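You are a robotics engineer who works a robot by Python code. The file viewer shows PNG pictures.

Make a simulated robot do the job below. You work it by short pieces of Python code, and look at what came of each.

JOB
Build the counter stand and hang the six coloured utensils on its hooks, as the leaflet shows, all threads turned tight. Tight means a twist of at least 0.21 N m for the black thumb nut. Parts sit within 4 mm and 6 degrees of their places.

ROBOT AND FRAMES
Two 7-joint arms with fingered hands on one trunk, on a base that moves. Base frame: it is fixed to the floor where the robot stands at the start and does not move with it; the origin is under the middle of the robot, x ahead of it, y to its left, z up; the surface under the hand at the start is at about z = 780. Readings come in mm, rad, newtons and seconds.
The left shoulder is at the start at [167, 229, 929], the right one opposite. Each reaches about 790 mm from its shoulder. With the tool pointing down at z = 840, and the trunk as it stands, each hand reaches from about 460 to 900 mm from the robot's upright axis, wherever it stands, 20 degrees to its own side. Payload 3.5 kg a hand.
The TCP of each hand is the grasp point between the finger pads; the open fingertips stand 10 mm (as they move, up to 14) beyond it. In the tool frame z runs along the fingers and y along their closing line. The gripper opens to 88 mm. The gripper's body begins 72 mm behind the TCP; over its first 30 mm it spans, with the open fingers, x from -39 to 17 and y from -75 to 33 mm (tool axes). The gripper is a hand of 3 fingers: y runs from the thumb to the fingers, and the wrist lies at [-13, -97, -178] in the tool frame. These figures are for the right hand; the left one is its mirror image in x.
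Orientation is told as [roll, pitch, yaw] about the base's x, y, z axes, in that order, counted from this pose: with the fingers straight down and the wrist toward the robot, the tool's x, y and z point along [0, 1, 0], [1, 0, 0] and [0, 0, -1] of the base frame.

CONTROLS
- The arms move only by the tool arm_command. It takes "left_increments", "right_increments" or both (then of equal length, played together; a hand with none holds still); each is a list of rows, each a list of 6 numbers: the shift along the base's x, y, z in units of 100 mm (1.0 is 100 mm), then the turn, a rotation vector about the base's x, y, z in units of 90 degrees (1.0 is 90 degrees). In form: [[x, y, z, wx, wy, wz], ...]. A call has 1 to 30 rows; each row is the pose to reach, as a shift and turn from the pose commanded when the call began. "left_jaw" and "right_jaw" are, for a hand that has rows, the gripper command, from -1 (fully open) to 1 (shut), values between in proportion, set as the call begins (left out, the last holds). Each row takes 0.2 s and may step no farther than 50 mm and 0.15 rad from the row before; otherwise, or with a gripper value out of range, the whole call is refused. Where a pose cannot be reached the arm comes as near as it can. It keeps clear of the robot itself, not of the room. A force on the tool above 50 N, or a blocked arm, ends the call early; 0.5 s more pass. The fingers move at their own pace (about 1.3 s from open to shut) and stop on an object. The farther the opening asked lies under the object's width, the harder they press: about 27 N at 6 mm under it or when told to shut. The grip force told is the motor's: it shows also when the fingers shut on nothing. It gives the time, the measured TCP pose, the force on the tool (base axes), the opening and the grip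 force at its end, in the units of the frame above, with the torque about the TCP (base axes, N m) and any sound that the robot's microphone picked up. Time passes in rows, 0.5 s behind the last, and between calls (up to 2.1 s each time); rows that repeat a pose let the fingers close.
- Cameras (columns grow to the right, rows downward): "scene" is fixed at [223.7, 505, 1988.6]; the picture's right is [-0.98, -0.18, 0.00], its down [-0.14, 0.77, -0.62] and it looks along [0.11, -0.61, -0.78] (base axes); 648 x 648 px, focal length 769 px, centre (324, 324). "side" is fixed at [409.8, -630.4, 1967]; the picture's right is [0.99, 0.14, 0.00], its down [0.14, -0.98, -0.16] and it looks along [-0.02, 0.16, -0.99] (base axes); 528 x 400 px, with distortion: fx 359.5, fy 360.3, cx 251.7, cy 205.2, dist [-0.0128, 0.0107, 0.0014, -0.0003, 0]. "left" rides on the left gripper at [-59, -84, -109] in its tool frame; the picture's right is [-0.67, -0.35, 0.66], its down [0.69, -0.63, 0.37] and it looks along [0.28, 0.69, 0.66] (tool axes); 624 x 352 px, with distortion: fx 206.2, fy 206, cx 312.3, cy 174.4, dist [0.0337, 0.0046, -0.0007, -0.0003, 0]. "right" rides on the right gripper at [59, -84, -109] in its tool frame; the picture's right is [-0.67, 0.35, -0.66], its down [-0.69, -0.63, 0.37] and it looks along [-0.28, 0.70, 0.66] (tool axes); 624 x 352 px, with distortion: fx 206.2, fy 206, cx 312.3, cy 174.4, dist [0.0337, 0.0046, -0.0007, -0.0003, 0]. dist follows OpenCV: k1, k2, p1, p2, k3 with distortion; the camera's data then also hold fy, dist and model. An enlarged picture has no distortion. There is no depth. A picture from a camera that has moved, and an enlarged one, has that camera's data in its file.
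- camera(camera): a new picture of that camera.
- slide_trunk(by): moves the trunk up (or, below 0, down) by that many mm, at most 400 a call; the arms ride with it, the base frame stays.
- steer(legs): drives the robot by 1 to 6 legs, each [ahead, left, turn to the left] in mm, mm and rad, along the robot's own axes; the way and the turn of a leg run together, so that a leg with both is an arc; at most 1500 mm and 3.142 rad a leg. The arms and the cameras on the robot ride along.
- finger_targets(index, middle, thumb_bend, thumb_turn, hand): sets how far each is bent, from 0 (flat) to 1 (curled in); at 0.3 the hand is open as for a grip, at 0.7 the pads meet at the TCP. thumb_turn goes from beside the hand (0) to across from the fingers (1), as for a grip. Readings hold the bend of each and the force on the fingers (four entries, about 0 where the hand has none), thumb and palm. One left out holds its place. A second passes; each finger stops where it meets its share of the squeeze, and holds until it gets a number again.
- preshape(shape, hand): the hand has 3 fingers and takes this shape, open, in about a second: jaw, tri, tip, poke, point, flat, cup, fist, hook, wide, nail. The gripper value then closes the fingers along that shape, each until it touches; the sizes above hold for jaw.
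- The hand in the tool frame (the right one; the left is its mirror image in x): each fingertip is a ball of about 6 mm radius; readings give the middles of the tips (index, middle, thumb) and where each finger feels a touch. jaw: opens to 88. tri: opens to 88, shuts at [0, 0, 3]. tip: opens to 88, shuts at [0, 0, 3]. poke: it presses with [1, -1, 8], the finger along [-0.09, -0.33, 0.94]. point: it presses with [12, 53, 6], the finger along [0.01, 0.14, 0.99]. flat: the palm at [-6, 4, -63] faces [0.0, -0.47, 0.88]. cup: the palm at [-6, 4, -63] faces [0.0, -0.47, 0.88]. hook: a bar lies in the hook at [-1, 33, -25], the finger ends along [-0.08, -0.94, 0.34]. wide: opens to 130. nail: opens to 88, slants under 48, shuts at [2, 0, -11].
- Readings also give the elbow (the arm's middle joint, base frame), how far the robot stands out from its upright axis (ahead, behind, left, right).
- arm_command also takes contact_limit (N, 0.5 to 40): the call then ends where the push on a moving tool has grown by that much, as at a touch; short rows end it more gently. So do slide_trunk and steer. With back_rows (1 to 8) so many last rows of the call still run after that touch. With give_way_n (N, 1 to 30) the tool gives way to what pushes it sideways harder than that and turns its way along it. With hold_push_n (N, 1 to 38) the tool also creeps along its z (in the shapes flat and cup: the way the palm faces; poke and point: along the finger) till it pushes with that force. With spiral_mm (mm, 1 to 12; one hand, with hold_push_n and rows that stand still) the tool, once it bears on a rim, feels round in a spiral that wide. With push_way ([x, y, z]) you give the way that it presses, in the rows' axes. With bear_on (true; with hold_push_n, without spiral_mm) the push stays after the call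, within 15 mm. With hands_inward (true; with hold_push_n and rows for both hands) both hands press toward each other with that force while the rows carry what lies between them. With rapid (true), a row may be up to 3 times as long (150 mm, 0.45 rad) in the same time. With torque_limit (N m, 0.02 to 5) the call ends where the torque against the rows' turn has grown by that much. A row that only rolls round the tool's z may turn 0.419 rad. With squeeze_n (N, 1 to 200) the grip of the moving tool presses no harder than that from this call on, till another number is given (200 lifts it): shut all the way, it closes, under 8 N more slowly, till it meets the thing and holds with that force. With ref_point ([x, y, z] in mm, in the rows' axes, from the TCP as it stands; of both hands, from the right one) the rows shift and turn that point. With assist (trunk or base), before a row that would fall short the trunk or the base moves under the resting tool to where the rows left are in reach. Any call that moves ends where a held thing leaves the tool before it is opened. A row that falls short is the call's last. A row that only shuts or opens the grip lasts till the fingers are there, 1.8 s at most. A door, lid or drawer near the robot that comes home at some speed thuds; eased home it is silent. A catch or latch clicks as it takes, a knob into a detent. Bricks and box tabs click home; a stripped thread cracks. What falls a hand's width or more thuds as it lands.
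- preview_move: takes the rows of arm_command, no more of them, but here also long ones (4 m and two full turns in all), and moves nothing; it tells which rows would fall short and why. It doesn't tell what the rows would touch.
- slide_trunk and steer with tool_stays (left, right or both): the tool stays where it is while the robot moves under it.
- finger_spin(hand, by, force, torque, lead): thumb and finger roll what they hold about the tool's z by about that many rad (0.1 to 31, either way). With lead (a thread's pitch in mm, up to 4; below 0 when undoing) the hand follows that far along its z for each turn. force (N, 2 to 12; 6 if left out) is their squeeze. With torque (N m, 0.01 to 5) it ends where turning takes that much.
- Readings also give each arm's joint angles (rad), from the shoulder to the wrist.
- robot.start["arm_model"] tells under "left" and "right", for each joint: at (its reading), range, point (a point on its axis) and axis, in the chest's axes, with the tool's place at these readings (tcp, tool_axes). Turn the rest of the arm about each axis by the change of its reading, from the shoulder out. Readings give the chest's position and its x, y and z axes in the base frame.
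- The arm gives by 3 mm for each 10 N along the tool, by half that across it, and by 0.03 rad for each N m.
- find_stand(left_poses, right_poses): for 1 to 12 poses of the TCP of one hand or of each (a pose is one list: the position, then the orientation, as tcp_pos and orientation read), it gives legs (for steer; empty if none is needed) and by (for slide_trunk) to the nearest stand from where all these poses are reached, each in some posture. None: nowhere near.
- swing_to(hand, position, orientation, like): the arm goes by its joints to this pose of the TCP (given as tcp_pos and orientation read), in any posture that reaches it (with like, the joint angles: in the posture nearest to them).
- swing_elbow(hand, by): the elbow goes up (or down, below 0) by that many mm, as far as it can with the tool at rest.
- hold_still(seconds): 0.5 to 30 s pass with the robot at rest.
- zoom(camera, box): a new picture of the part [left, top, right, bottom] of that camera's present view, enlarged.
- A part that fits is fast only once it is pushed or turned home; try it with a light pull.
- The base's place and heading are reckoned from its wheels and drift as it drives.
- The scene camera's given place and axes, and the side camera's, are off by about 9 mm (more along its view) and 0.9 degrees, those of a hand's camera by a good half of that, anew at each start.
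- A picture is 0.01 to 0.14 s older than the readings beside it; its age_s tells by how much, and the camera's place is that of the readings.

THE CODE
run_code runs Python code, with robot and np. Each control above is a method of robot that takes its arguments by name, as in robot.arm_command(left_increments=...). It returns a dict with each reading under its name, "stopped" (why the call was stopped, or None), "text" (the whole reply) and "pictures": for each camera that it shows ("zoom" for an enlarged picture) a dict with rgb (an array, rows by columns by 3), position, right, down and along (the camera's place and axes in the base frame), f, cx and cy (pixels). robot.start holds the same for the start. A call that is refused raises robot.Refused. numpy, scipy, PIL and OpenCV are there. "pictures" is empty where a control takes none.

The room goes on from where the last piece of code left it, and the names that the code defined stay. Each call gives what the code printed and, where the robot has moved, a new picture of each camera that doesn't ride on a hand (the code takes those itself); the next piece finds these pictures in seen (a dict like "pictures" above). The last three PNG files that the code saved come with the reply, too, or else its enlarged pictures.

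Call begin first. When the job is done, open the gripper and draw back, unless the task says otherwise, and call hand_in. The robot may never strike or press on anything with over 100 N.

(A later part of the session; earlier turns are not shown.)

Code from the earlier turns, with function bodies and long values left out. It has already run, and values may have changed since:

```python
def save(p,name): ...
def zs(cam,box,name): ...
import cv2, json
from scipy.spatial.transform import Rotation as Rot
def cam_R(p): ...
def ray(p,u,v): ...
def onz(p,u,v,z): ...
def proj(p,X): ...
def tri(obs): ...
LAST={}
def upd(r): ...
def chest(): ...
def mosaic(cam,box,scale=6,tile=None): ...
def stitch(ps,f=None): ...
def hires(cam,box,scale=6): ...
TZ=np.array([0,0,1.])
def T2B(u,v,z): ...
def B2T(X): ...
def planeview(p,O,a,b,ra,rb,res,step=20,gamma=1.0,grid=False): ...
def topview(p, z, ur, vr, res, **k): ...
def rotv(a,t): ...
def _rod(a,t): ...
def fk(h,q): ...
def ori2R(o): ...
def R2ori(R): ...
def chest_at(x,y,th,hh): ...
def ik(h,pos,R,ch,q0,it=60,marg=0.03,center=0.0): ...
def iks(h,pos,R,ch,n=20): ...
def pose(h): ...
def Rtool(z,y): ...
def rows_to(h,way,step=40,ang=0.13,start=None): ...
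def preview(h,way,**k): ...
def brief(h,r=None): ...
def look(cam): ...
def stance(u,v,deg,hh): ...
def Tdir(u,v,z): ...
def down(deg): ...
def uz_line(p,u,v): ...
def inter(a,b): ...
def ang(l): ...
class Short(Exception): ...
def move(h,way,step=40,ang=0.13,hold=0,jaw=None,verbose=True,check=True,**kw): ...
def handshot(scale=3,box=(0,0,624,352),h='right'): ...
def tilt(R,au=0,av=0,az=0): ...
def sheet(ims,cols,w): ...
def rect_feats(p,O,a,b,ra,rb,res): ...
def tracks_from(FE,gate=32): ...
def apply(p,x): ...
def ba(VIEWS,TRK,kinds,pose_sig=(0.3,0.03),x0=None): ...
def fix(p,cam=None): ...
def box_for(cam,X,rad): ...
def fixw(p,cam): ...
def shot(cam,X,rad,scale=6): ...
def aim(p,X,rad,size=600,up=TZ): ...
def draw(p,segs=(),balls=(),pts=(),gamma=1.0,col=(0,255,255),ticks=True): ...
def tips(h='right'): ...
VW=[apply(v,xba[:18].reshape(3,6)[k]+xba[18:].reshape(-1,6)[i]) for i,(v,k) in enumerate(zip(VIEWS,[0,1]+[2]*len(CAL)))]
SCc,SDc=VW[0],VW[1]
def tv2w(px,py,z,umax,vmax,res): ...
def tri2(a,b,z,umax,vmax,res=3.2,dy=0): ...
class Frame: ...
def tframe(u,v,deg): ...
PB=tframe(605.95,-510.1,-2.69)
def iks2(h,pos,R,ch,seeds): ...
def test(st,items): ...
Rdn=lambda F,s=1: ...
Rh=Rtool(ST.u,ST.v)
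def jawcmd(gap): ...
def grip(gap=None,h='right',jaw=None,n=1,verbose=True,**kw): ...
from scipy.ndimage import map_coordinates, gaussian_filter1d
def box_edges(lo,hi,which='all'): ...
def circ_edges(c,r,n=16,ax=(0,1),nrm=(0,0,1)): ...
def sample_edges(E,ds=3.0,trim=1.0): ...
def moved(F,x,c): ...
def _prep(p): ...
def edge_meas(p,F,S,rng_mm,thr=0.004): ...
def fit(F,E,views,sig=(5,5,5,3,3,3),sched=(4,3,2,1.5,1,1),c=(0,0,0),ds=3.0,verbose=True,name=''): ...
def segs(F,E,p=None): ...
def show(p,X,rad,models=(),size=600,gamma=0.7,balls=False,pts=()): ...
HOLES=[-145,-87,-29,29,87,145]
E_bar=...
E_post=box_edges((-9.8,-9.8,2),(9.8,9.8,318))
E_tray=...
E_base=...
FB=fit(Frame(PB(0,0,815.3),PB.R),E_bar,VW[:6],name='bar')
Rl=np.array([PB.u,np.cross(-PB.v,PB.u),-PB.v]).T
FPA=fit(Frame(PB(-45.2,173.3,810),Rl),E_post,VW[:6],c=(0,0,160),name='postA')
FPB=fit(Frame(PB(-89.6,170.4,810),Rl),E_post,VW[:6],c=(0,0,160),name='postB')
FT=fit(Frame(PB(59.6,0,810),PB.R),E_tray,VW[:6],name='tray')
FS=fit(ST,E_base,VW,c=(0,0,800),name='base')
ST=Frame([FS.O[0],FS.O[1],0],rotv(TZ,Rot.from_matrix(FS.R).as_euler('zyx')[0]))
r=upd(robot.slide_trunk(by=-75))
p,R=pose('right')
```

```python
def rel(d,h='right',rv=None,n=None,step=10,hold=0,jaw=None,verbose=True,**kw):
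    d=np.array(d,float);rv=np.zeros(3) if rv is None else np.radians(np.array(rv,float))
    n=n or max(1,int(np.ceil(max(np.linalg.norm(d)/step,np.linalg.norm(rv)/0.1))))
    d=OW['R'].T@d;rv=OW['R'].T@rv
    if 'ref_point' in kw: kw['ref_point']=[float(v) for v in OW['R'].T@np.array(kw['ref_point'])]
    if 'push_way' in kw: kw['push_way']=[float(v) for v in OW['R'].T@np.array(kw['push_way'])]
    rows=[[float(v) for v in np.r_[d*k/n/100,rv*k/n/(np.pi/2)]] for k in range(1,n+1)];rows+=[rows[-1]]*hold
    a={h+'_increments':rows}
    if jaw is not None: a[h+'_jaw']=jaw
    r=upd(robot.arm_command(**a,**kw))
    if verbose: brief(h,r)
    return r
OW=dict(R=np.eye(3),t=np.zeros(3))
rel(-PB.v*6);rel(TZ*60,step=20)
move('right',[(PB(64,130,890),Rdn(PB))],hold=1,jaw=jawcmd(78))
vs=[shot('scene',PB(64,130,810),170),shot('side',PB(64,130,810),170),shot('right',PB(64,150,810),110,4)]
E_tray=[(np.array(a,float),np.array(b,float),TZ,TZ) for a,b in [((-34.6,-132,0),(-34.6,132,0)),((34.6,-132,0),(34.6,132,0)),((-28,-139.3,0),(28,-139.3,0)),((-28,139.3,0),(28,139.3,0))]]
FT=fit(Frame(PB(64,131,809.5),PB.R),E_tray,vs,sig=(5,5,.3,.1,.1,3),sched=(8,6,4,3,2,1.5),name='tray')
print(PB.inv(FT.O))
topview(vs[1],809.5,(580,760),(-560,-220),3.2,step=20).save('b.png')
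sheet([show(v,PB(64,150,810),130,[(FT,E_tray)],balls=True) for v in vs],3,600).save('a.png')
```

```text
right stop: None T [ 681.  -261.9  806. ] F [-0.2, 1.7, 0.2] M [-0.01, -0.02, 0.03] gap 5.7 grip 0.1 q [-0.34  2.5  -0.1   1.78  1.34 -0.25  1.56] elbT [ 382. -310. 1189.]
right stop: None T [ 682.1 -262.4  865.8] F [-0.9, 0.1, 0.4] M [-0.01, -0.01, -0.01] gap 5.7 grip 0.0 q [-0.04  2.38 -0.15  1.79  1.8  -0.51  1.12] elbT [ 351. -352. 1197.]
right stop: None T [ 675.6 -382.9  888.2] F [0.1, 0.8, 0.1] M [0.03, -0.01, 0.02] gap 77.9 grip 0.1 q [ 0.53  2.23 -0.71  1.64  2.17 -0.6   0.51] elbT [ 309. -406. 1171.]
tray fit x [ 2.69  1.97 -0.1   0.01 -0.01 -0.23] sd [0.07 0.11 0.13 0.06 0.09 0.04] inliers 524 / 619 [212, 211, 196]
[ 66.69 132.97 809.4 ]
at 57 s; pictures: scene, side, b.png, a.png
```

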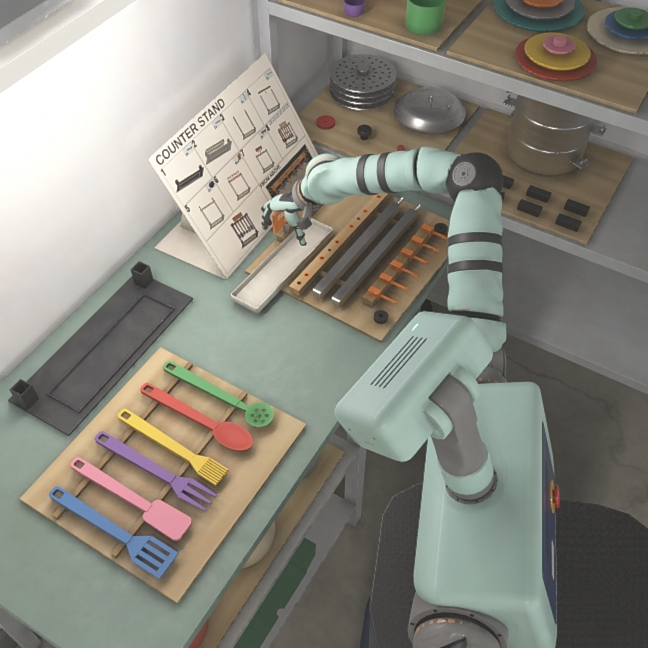

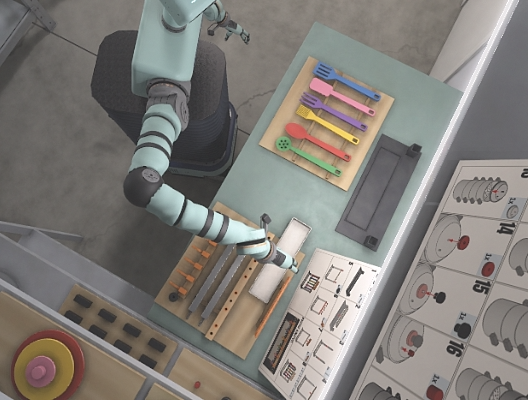

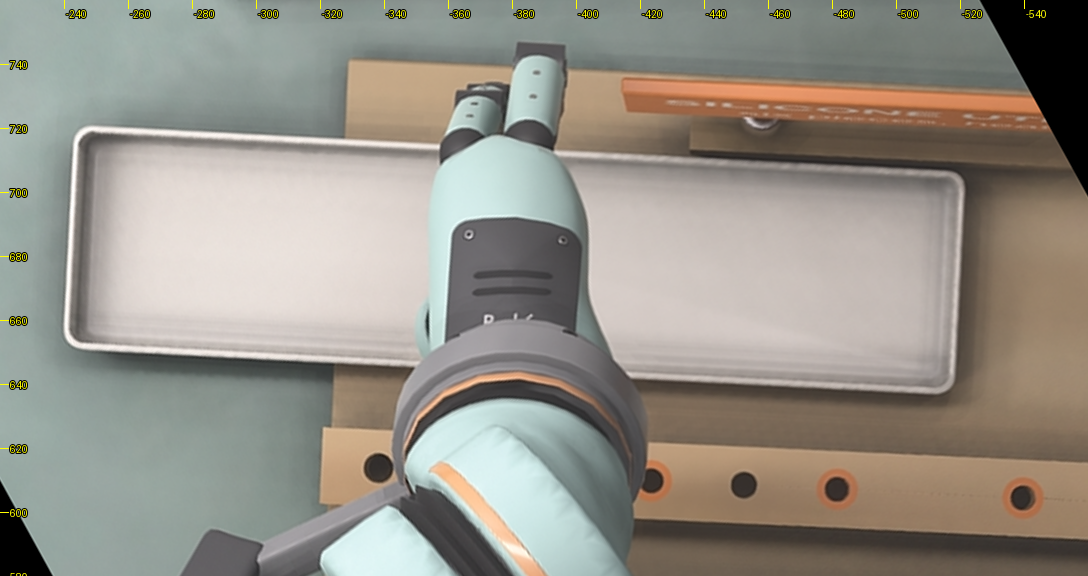

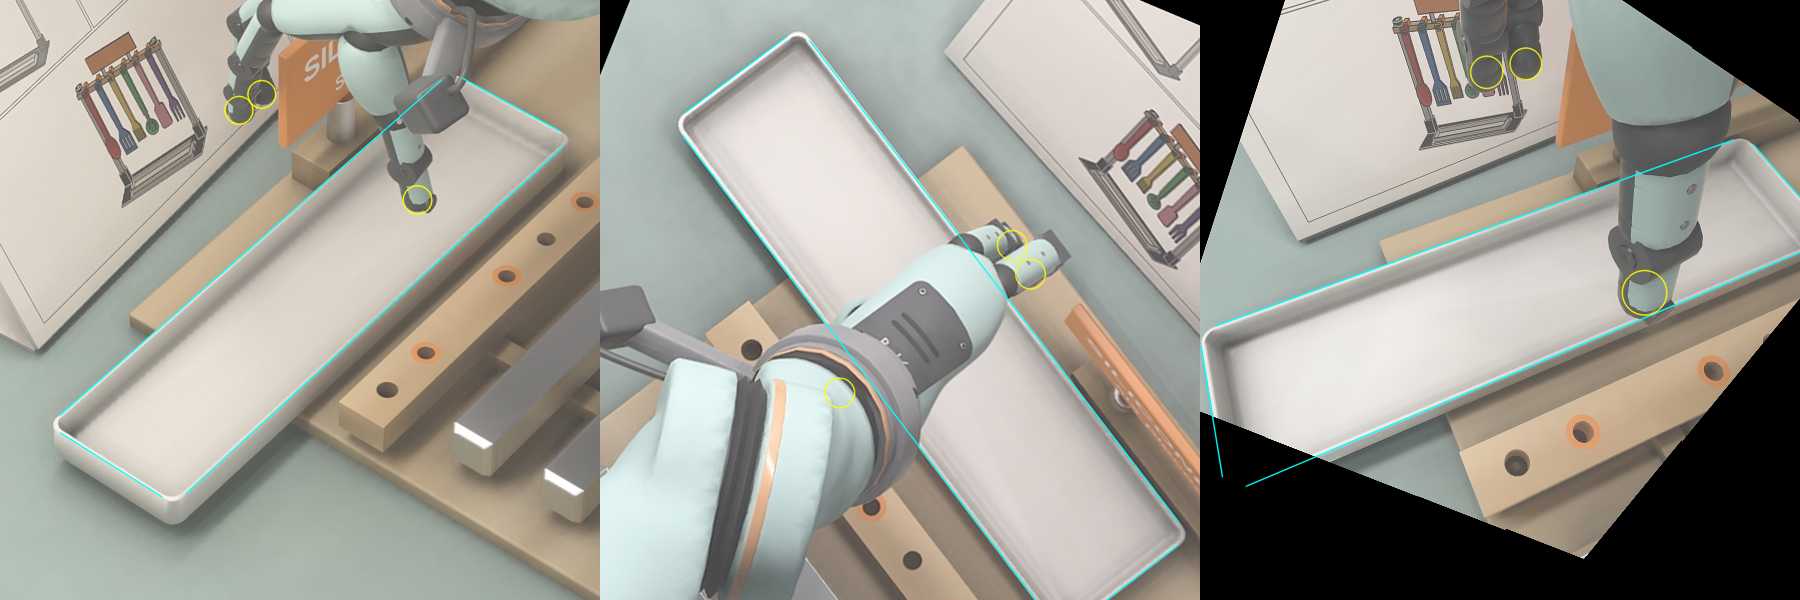

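```python
def err(p,h='right'): return pose(h)[0]-p
def goto(p,R=None,tol=1.0,h='right',**k):
    k.setdefault('hold',1);r=move(h,[(p,R)],verbose=False,**k)
    if not r['stopped'] and (np.linalg.norm(err(p,h))>tol): r=move(h,[(p,R)],verbose=False,check=False,hold=1)
    print('goto err T',B2T(err(p,h)).round(1),'rot',(Rot.from_matrix(pose(h)[1]@R.T).as_rotvec(degrees=True).round(2) if R is not None else ''),'F',r[h+'_wrist_force'],'q',np.round(r[h+'_joint angles'],2),r['stopped'])
    return r
Rg=Rtool(-TZ,FT.u*[1,1,0])
goto(FT(0,1,0)+TZ*22,Rg); print(LAST['right_fingertips'])
rel(-TZ*23.5,step=5,contact_limit=2.5); print(FT.inv(pose('right')[0]))
p,R=pose('right')
sheet([show(shot(c,p,80),p,70,balls=True) for c in('scene','right')],2,600).save('a.png')
```

```text
goto err T [ 0.8  0.6 -0.1] rot [-0.09 -0.21 -0.09] F [-0.3, 0.0, 0.2] q [ 0.38  2.12 -0.63  1.65  1.9  -0.49  0.68] None
[[4.9, 46.0, 2.7], [-8.9, 44.8, 2.8], [-0.7, -45.9, 3.3]]
right stop: None T [ 679.8 -378.   807.7] F [0.1, -0.3, -0.6] M [0.01, 0.01, 0.01] gap 78.0 grip 0.0 q [ 0.33  2.06 -0.6   1.65  1.78 -0.48  0.76] elbT [ 335. -419. 1129.]
[ 0.88  2.47 -1.7 ]
at 61 s; pictures: scene, side, a.png
```

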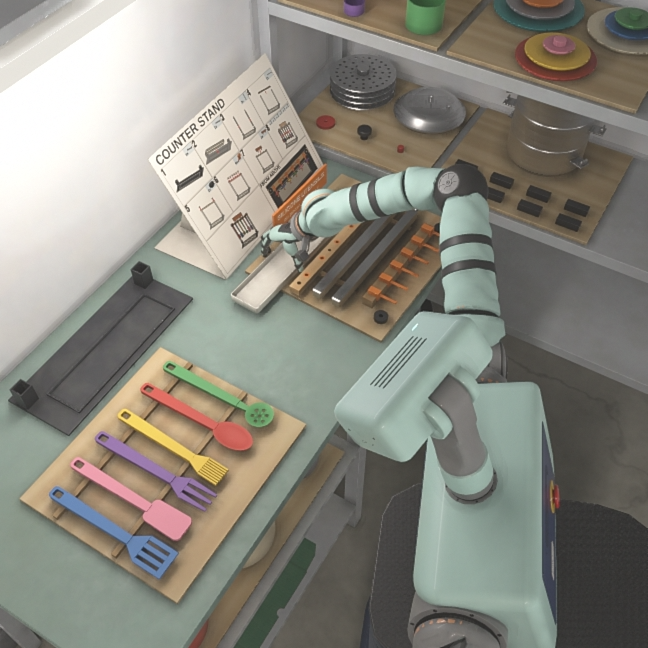

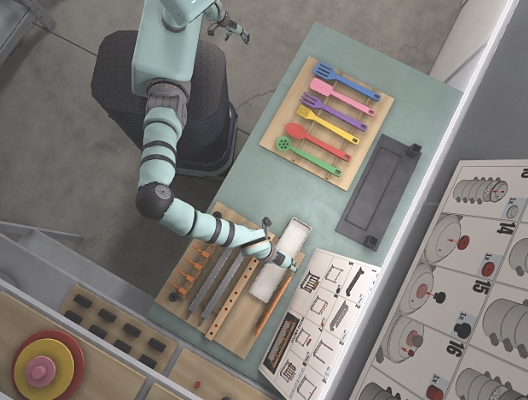

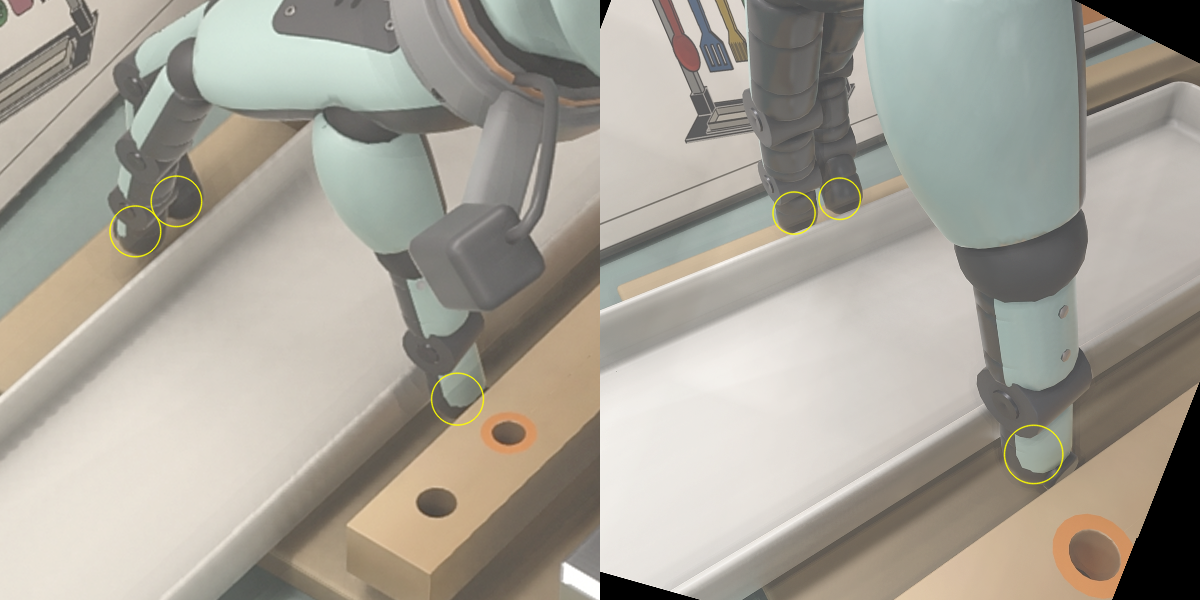

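```python
grip(jaw=1,n=6,squeeze_n=14)
rel(TZ*8-PB.u*1,step=4);rel(TZ*27-PB.u*3,step=8,hold=2)
print(LAST['right_finger forces'],LAST['right_fingertips'])
p,R=pose('right')
vs=[shot('scene',p,170),shot('side',p,170),shot('right',p+PB.v*20,110,4)]
FT2=fit(Frame(FT.O+TZ*35-PB.u*4,FT.R),E_tray,vs,sig=(5,5,5,5,5,3),sched=(8,6,4,3,2,1.5),name='tray')
sheet([show(v,p,140,[(FT2,E_tray)],balls=True) for v in vs],3,600).save('a.png')
```

```text
gap 66.6 grip 14.0 tips [[4.8, 37.7, 3.4], [-9.6, 37.8, 2.7], [0.1, -39.3, 2.3]] ff [8.9, 4.2, 0.0, 0.1, 13.1, 0.1] F [0.0, 0.0, -1.0] None
right stop: None T [ 678.6 -379.7  814.9] F [0.4, 0.2, -1.3] M [0.0, -0.03, 0.0] gap 66.6 grip 13.8 q [ 0.35  2.09 -0.62  1.66  1.82 -0.47  0.73] elbT [ 332. -417. 1134.]
right stop: None T [ 678.3 -379.2  841.4] F [-0.6, 0.2, -1.1] M [-0.01, 0.01, -0.02] gap 66.6 grip 13.6 q [ 0.4   2.16 -0.66  1.67  1.95 -0.49  0.64] elbT [ 323. -412. 1153.]
[9.0, 4.2, 0.0, 0.0, 13.1, 0.0] [[4.8, 37.7, 3.4], [-9.6, 37.8, 2.7], [0.1, -39.3, 2.3]]
tray fit x [ 0.04  0.    0.05  0.73  0.1  -0.14] sd [0.09 0.14 0.16 0.08 0.17 0.05] inliers 439 / 596 [214, 213, 169]
at 65 s; pictures: scene, side, a.png
```

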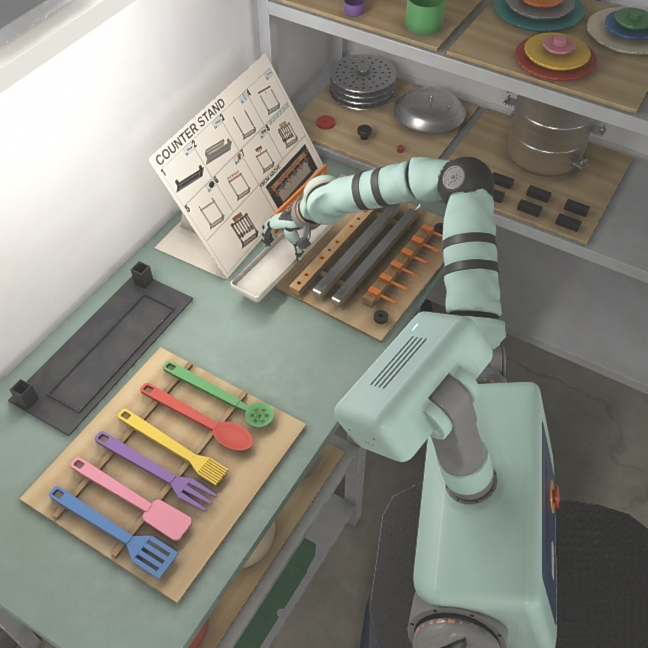

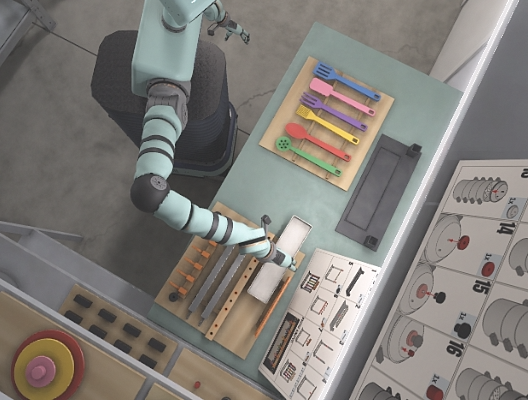

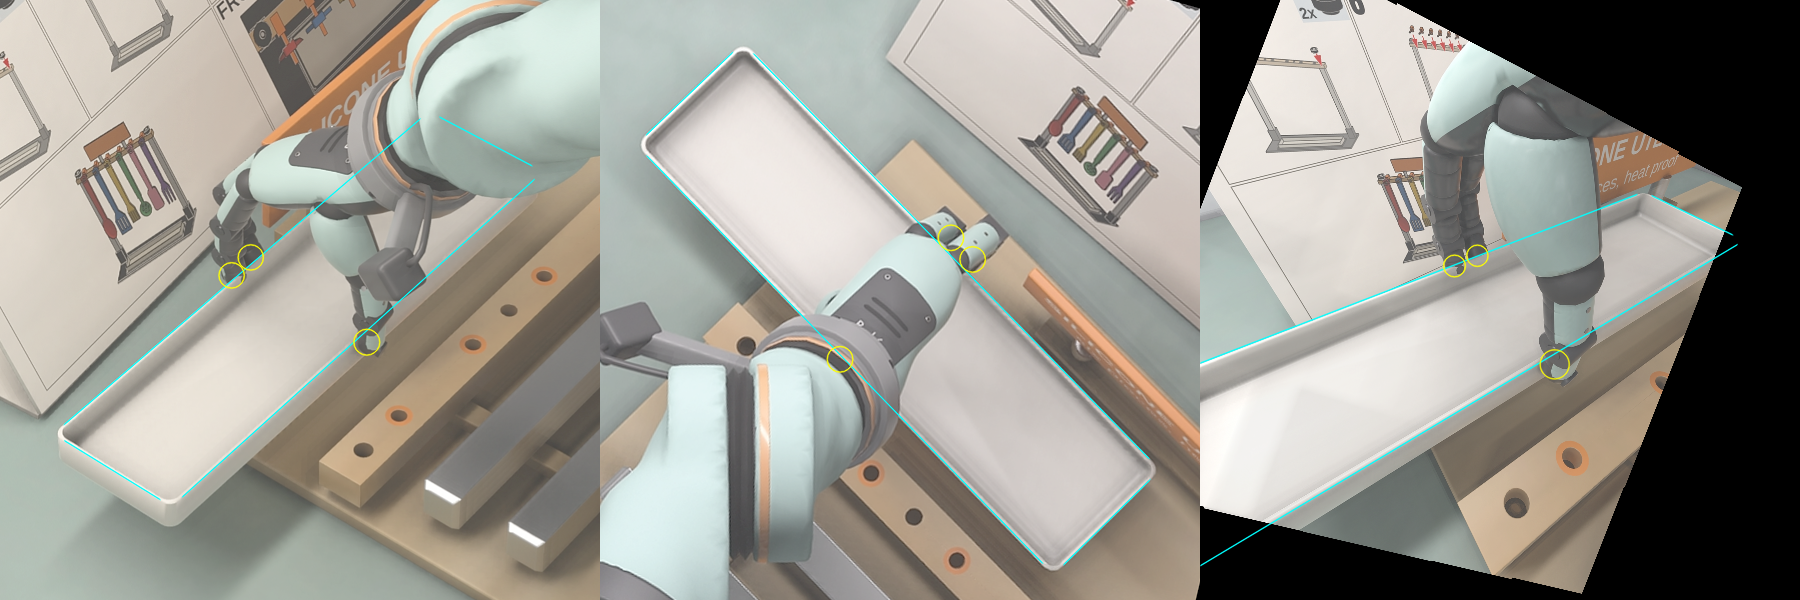

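```python
def inhand(F,h='right'):
    p,R=pose(h);return Frame(R.T@(F.O-p),R.T@F.R)
def obj(H,h='right'):
    p,R=pose(h);return Frame(p+R@H.O,R@H.R)
def tool_for(F,H):
    R=F.R@H.R.T;return F.O-R@H.O,R
H=inhand(FT2)
Ftar=Frame(ST(-62.2,0,809),ST.R)
pt,Rt=tool_for(Ftar,H)
move('right',[(pose('right')[0]+TZ*30-PB.u*5,None),(T2B(680,-60,880),Rt),(pt+TZ*60,Rt)],step=30)
goto(pt+TZ*14,Rt,step=15)
p,R=pose('right')
vs=[shot('scene',p,200),shot('side',p,200),shot('right',p+PB.v*20,110,4)]
FT2=fit(obj(H),E_tray,vs,sig=(3,3,3,2,2,2),sched=(3,2,1.5,1),name='tray');print(ST.inv(FT2.O),Rot.from_matrix(ST.R.T@FT2.R).as_rotvec(degrees=True))
sheet([show(v,p,160,[(FT2,E_tray)],balls=True) for v in vs],3,600).save('a.png')
```

```text
right stop: None T [846.4 -17.4 866.9] F [0.2, -0.1, -1.3] M [0.02, -0.02, -0.02] gap 66.6 grip 14.0 q [ 1.58  0.78 -0.67  0.83  1.18 -1.54  1.06] elbT [ 503. -177.  988.]
goto err T [ 0.8 -1.7  1.4] rot [ 0.13 -0.14 -0.06] F [-0.2, 0.0, -0.3] q [ 1.51  0.76 -0.68  0.82  1.13 -1.44  1.06] None
tray fit x [-0.53 -0.55  0.02  0.09  0.89  0.09] sd [0.11 0.15 0.18 0.09 0.18 0.07] inliers 411 / 573 [209, 199, 165]
[-61.93  -2.32 824.37] [0.26 0.8  0.03]
at 72 s; pictures: scene, side, a.png
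```

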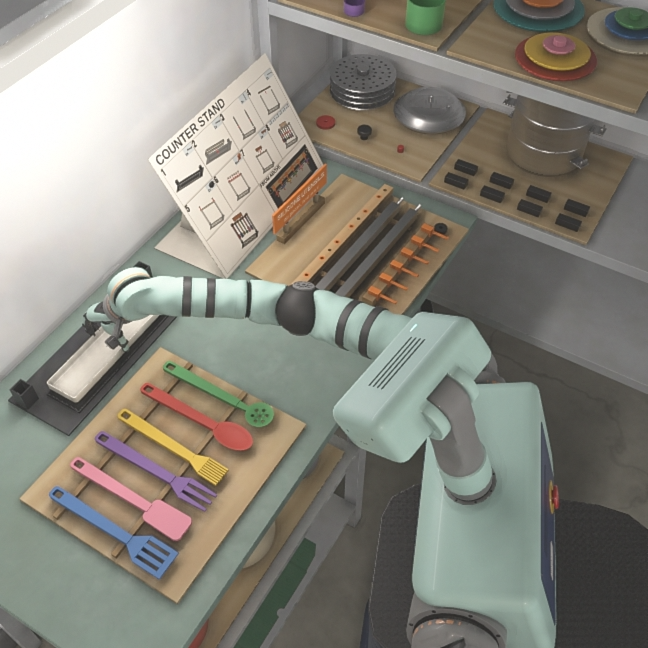

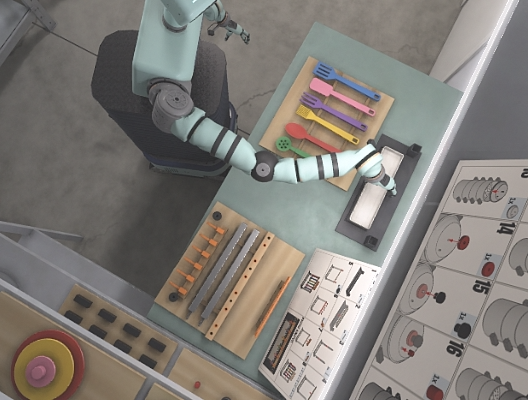

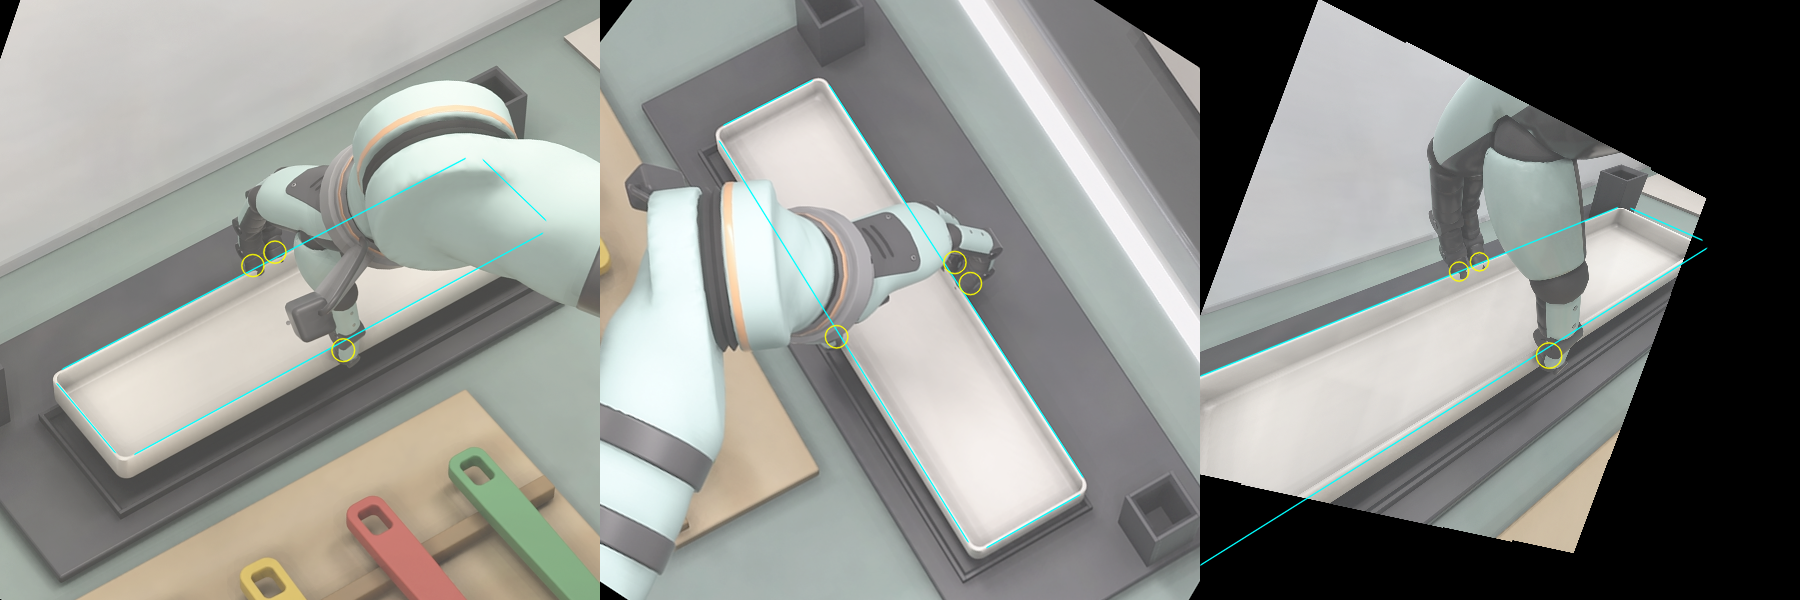

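```python
rel(ST.v*2.3-ST.u*0.3,hold=1)
rel(-TZ*19,step=2,contact_limit=3)
F_=obj(H);print(ST.inv(F_.O),LAST['right_finger forces'])
```

```text
right stop: None T [846.3 -17.7 820.4] F [0.1, -0.4, -0.9] M [-0.02, 0.01, -0.01] gap 67.4 grip 13.8 q [ 1.51  0.76 -0.68  0.82  1.13 -1.44  1.06] elbT [ 502. -180.  966.]
right stop: stopped in row 10 (right hand): the force on the tool changed by as much as was asked; the commanded pose now lies on the row's line, as far along as the tool got T [847.1 -17.9 806.8] F [-1.3, 0.9, 0.0] M [0.04, -0.01, -0.03] gap 67.4 grip 14.1 q [ 1.49  0.75 -0.68  0.81  1.11 -1.4   1.06] elbT [ 502. -181.  956.]
[-62.54   1.34 809.85] [8.2, 3.7, 0.0, 0.0, 13.4, 0.0]
at 74 s; pictures: scene, side
```

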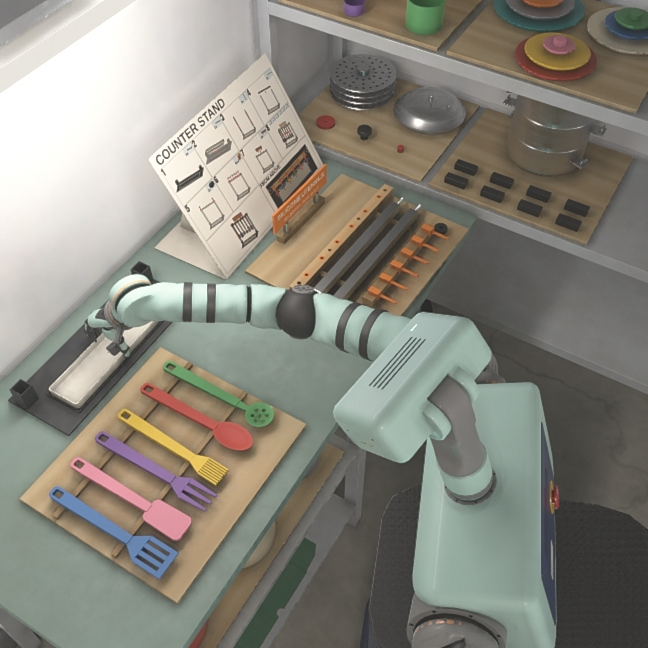

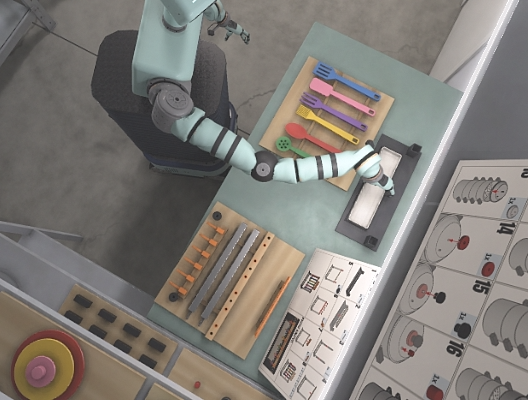

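```python
grip(82,n=4)
rel(TZ*70,step=15)
move('right',[(T2B(700,-250,920),None),(PB(-45,0,880),Rdn(PB))],hold=1,jaw=jawcmd(28))
c=ST(-50,0,800)
vs=[shot('scene',c,220),shot('side',c,220)]
FT2=fit(Ftar,E_tray,vs,sig=(3,3,3,2,2,2),sched=(3,2,1.5,1),name='tray');FS2=fit(ST,E_base,vs,c=(0,0,800),name='base')
sheet([topview(v,800,(770,960),(-230,200),3.2,step=20,gamma=0.7) for v in vs],1,1376).save('a.png')
```

```text
gap 79.5 grip 0.1 tips [[5.6, 47.5, 3.4], [-8.3, 47.1, 4.3], [-0.1, -46.6, 2.3]] ff [0.0, 0.1, 0.0, 0.0, 0.1, 0.1] F [-0.3, -0.6, -0.4] None
right stop: None T [847.1 -17.7 876.6] F [0.5, 0.2, 0.2] M [-0.01, -0.03, 0.01] gap 82.0 grip 0.0 q [ 1.59  0.77 -0.63  0.81  1.17 -1.56  1.06] elbT [ 505. -173.  990.]
right stop: None T [ 559.5 -507.6  879.9] F [0.6, -0.5, -0.4] M [0.02, 0.0, 0.0] gap 29.1 grip 0.0 q [-0.27  1.12  1.16  1.67  1.79 -1.77  0.55] elbT [ 214. -475.  920.]
tray fit x [-0.97  0.84 -0.7   0.02  1.13  0.08] sd [0.11 0.13 0.19 0.1  0.17 0.07] inliers 366 / 428 [214, 214]
base fit x [-2.31  0.46 -0.17  0.03 -0.09  0.05] sd [0.06 0.06 0.11 0.04 0.06 0.02] inliers 904 / 1130 [566, 564]
at 82 s; pictures: scene, side, a.png
```

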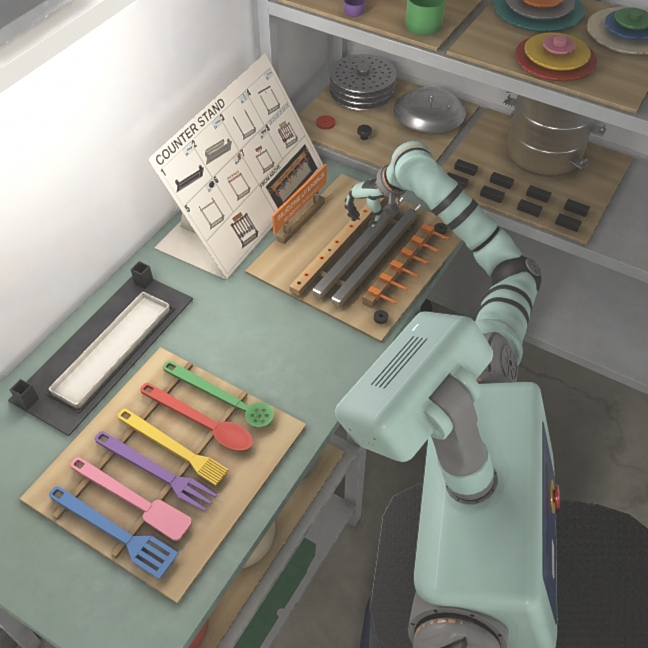

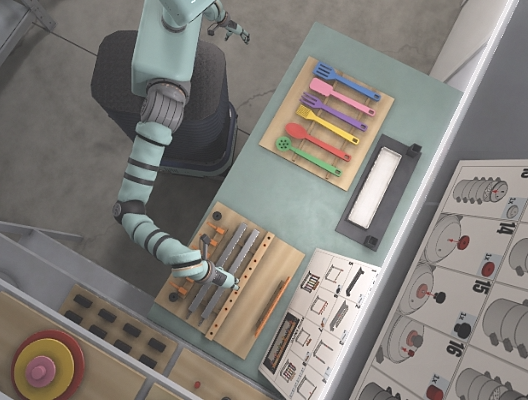

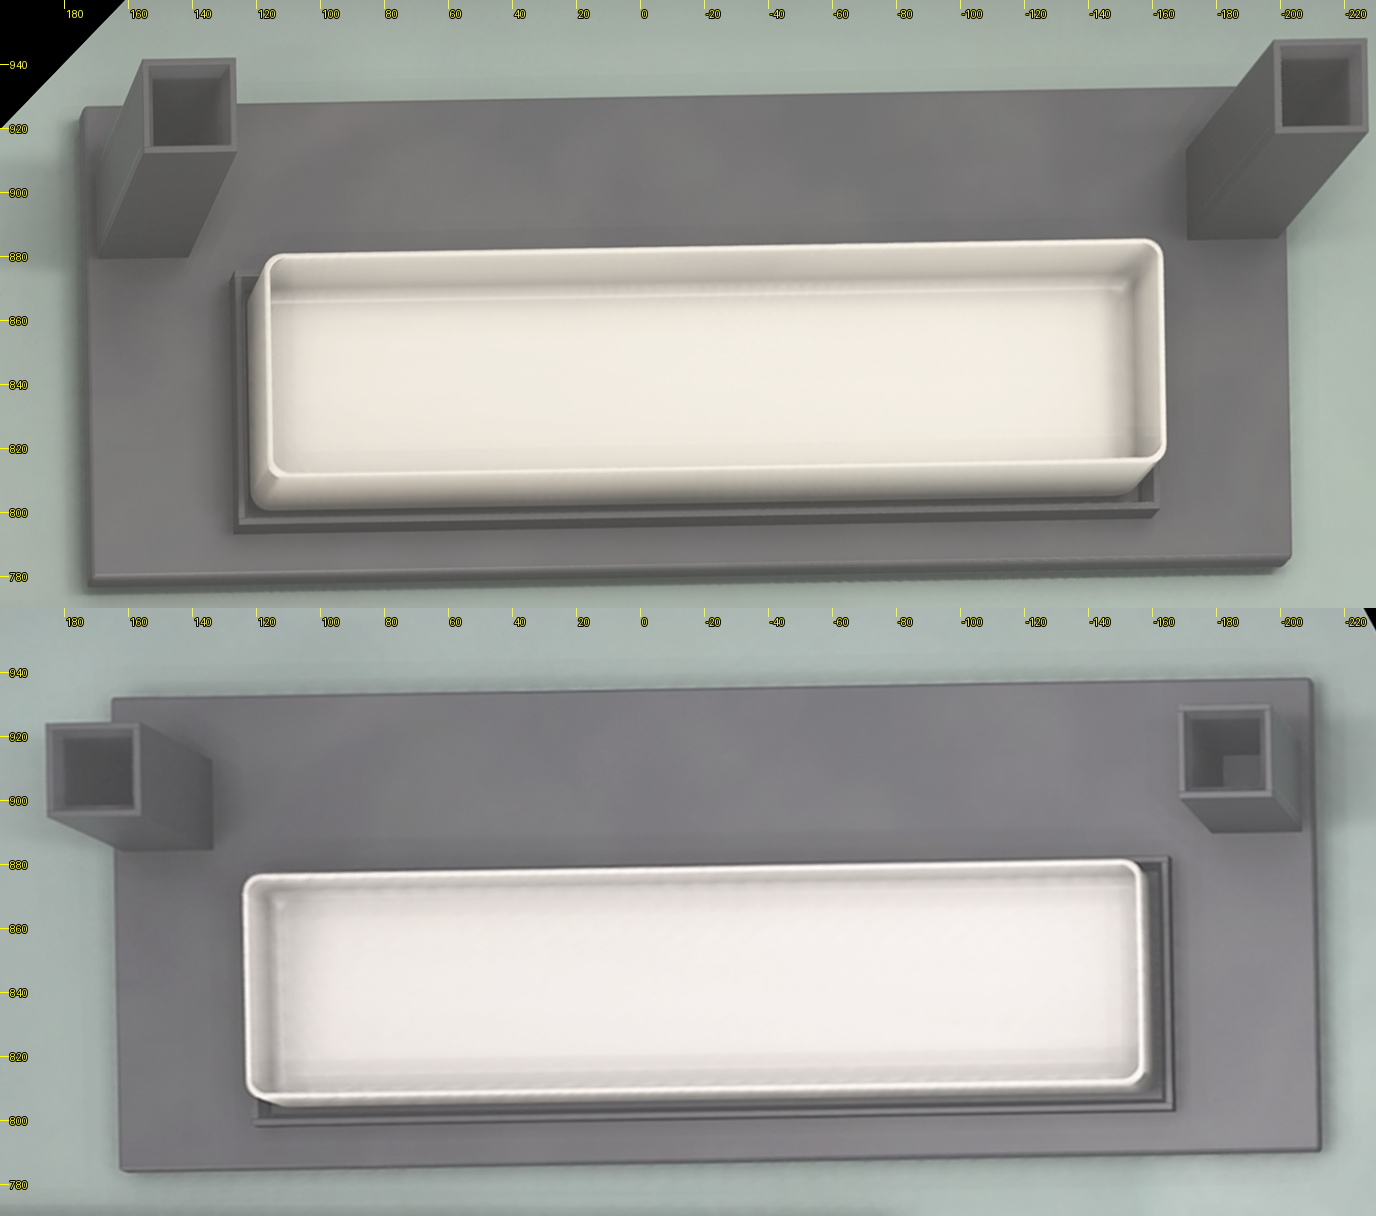

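```python
def flat(F,c=(0,0,800)):
    X=F(*c);R=rotv(TZ,np.arctan2(F.R[1,0],F.R[0,0]));O=X-R@np.array(c,float);O[2]=0;return Frame(O,R)
ST=flat(FS);print(B2T(ST.O),B2T(flat(FS2).O))
r=upd(robot.swing_elbow(hand='right',by=150));brief('right')
print(PB.inv(FPA(0,0,163)),PB.inv(FPB(0,0,163)))
g=FPA(0,0,163);g[2]=817.0
grip(27,n=3)
goto(g+TZ*20,Rdn(PB));print(LAST['right_fingertips'])
p,R=pose('right')
sheet([show(shot(c,p,70),p-TZ*10,55,[(FPA,E_post)],balls=True) for c in('scene','right')],2,600).save('a.png')
```

```text
[903.95 -18.98   0.  ] [903.98 -18.98   0.  ]
right stop: None T [ 559.4 -507.5  879.7] F [-0.5, 0.1, 0.3] M [0.04, 0.02, 0.01] gap 29.1 grip 0.1 q [-1.06  1.34  1.25  1.65  1.96 -1.04  0.35] elbT [ 177. -487. 1065.]
[-45.09  10.66 809.31] [-89.54   7.39 809.28]
gap 28.2 grip 0.1 tips [[4.5, 19.7, 2.7], [-9.0, 19.2, 2.7], [0.6, -20.0, 1.7]] ff [0.1, 0.1, 0.2, 0.1, 0.1, 0.0] F [0.0, -0.6, 0.2] None
goto err T [0.3 0.6 0.4] rot [ 0.27 -0.24  0.03] F [-0.1, -0.3, -0.3] q [-0.88  1.29  1.09  1.71  1.82 -1.03  0.4 ] None
[[4.5, 19.7, 2.7], [-9.0, 19.2, 2.7], [0.6, -20.0, 1.7]]
at 86 s; pictures: scene, side, a.png
```

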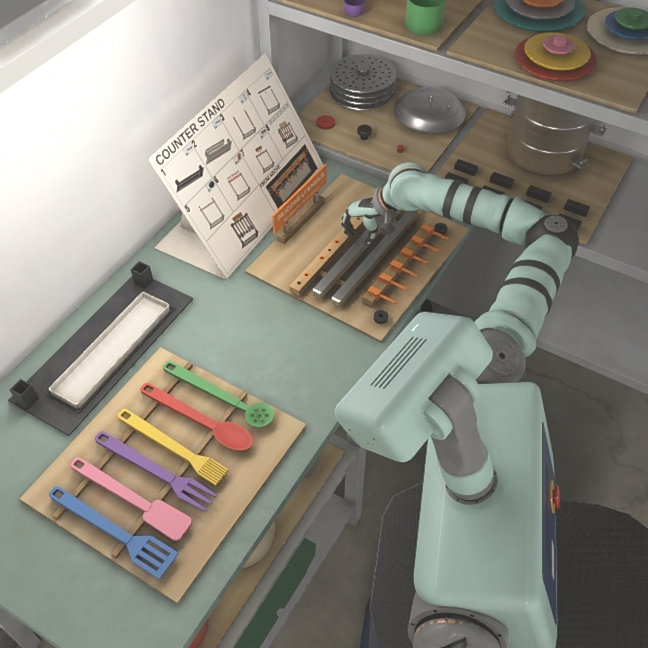

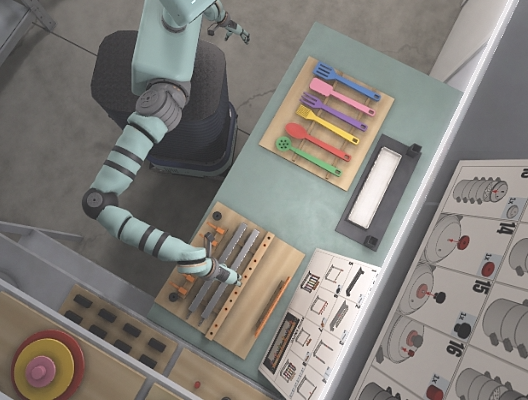

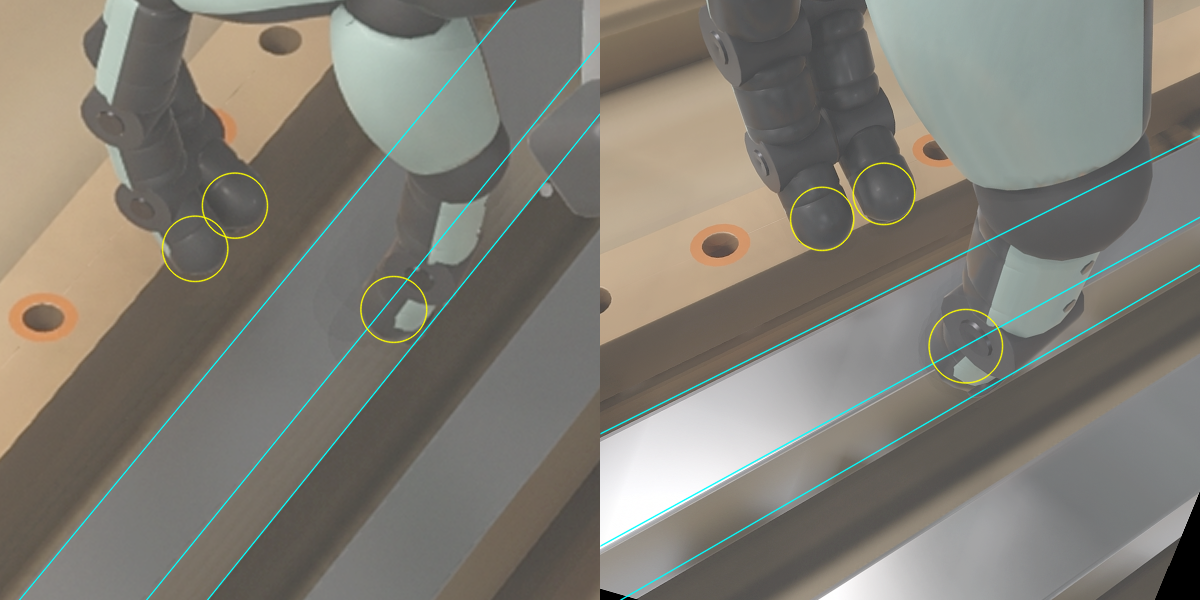

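```python
rel(-TZ*21.3,step=4,contact_limit=2.5);print(PB.inv(pose('right')[0]))
grip(jaw=1,n=6,squeeze_n=40)
rel(TZ*10,step=3);rel(TZ*30,step=8,hold=3)
print(LAST['right_finger forces'],LAST['right_fingertips'])
p,R=pose('right')
vs=[shot('scene',p,190),shot('side',p,190),shot('right',p+PB.v*40,90,4)]
FP=fit(Frame(FPA.O+TZ*40,FPA.R),E_post,vs,c=(0,0,163),sig=(3,3,3,4,3,4),sched=(5,4,3,2,1.5,1),name='post')
H=inhand(FP);print(H.O,H.R)
sheet([show(v,p,170,[(FP,E_post)],balls=True) for v in vs],3,600).save('a.png')
```

```text
right stop: None T [ 560.8 -495.7  817.3] F [-0.7, 0.1, -0.3] M [-0.01, 0.02, 0.0] gap 28.2 grip 0.1 q [-0.77  1.25  1.    1.71  1.75 -1.05  0.41] elbT [ 174. -493. 1004.]
[-45.8   12.31 817.3 ]
gap 15.2 grip 26.9 tips [[3.6, 14.3, 2.7], [-8.4, 14.3, 2.0], [1.9, -12.3, 1.6]] ff [17.6, 6.8, 0.0, 0.0, 24.6, 0.0] F [0.0, 0.1, 0.6] None
right stop: None T [ 562.  -497.5  827. ] F [-0.1, 0.2, -2.2] M [-0.02, -0.03, -0.03] gap 15.0 grip 27.0 q [-0.78  1.25  1.03  1.71  1.77 -1.08  0.42] elbT [ 173. -490. 1009.]
right stop: None T [ 561.9 -495.1  856.4] F [-0.5, 0.0, -1.5] M [0.01, -0.03, -0.01] gap 14.9 grip 26.8 q [-0.82  1.27  1.13  1.71  1.83 -1.15  0.44] elbT [ 174. -490. 1018.]
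[16.3, 7.3, 0.0, 0.0, 23.7, 0.0] [[8.0, 13.3, 3.3], [-8.2, 13.8, 1.9], [1.8, -12.4, 2.4]]
post fit x [-0.82 -0.84 -1.96 -1.11 -1.4  -0.07] sd [0.09 0.14 0.26 0.08 0.04 0.37] inliers 603 / 793 [342, 210, 241]
[162.57   2.92  12.5 ] [[-0.03  0.03 -1.  ]
 [ 1.   -0.   -0.03]
 [-0.   -1.   -0.03]]
at 92 s; pictures: scene, side, a.png
```

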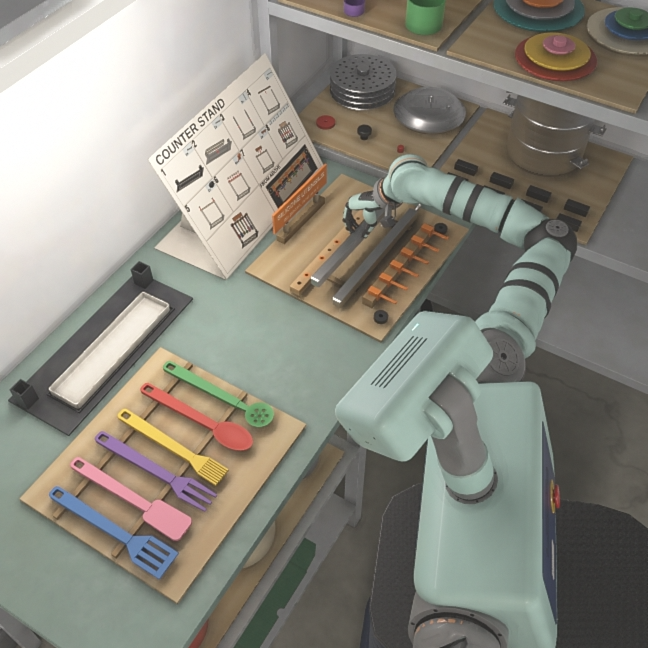

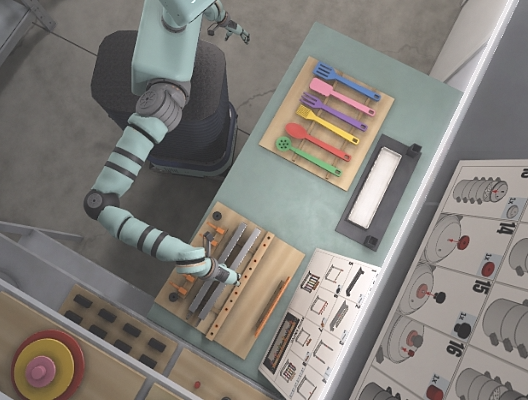

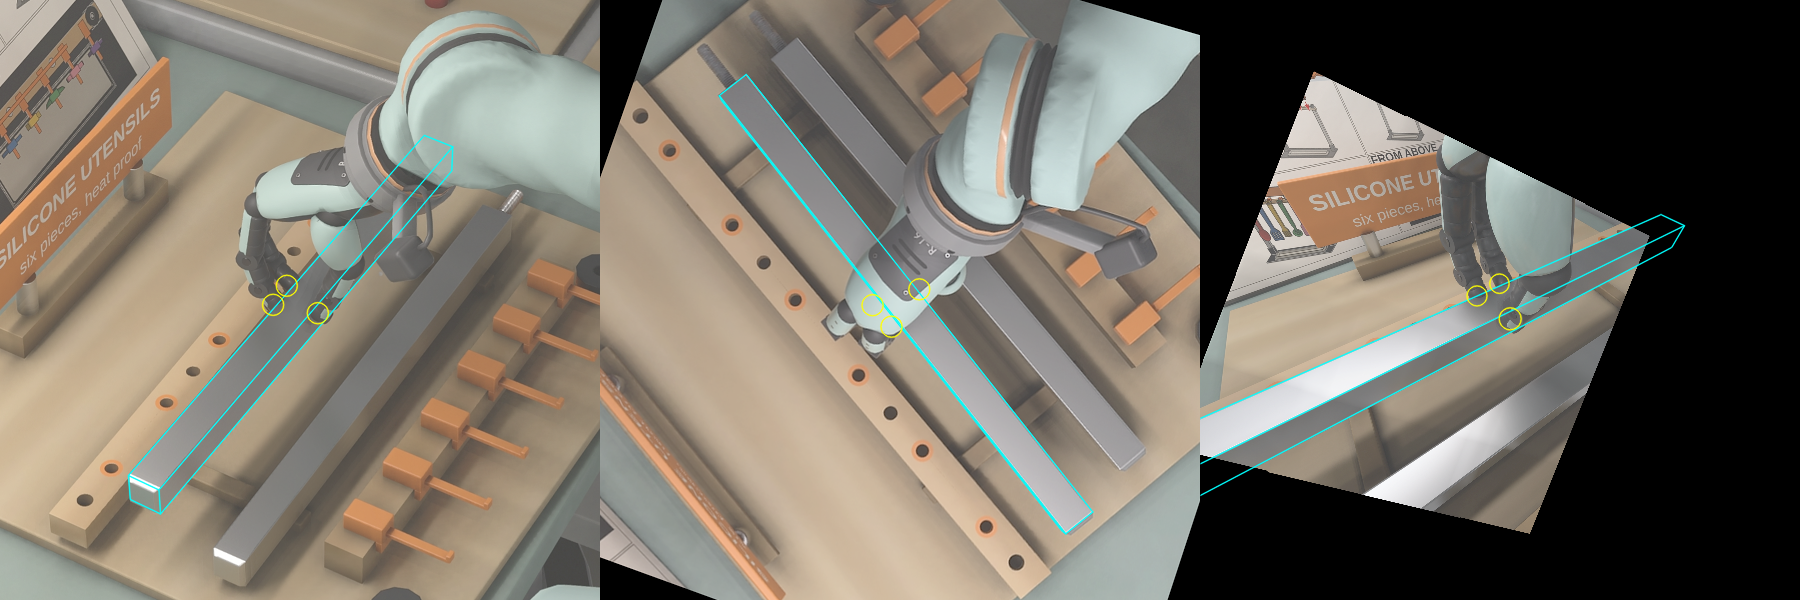

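```python
Rpost=np.array([ST.v,-ST.u,TZ]).T
print(np.linalg.det(Rpost), H.R)
pt,Rt=tool_for(Frame(ST(0,171.5,845),Rpost),H);print(B2T(pt),Rot.from_matrix(Rt@Rh.T).as_rotvec(degrees=True))
move('right',[(PB(-45,10,930),None),(T2B(620,-330,1030),None)],step=30)
print(LAST['right_finger forces'],LAST['right_fingertips'])
move('right',[(T2B(720,-200,1040),Rt)],ang=0.09,hold=1)
print(LAST['right_finger forces'],LAST['right_fingertips'])
print(preview('right',[(pt+TZ*20-ST.u*60,Rt),(pt+TZ*20,Rt),(pt-TZ*60,Rt)]))
```

```text
1.0000000000000004 [[-0.03  0.03 -1.  ]
 [ 1.   -0.   -0.03]
 [-0.   -1.   -0.03]]
[ 893.14  153.55 1007.88] [-0.8   2.   -0.07]
right stop: None T [ 620.3 -332.2 1029.9] F [0.2, -1.3, -2.4] M [0.0, 0.02, -0.04] gap 14.9 grip 27.6 q [-0.76  1.72  1.5   1.71  2.03 -1.71  1.1 ] elbT [ 287. -456. 1091.]
[18.1, 8.2, 0.0, 0.0, 23.9, 0.0] [[3.2, 14.2, 3.0], [-8.7, 12.3, 1.5], [3.0, -11.7, 2.0]]
right stop: stopped in row 6 (right hand): the held thing left the tool; the commanded pose is now the measured one T [ 637.1 -308.6 1034.1] F [0.2, -0.3, 0.5] M [0.03, -0.01, 0.01] gap 0.0 grip 0.1 q [-0.7   1.7   1.43  1.87  1.76 -1.51  0.89] elbT [ 284. -461. 1084.]
[0.1, 0.1, 0.0, 0.1, 0.0, 0.1] [[4.8, 7.5, 2.9], [-9.2, 6.4, 3.4], [-0.2, -2.8, 1.1]]
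every row is in reach
right fingertips at the last pose, as now bent (base frame): [[893.0, -172.0, 942.0], [893.0, -173.0, 956.0], [888.0, -181.0, 947.0]]
at 96 s; pictures: scene, side
```

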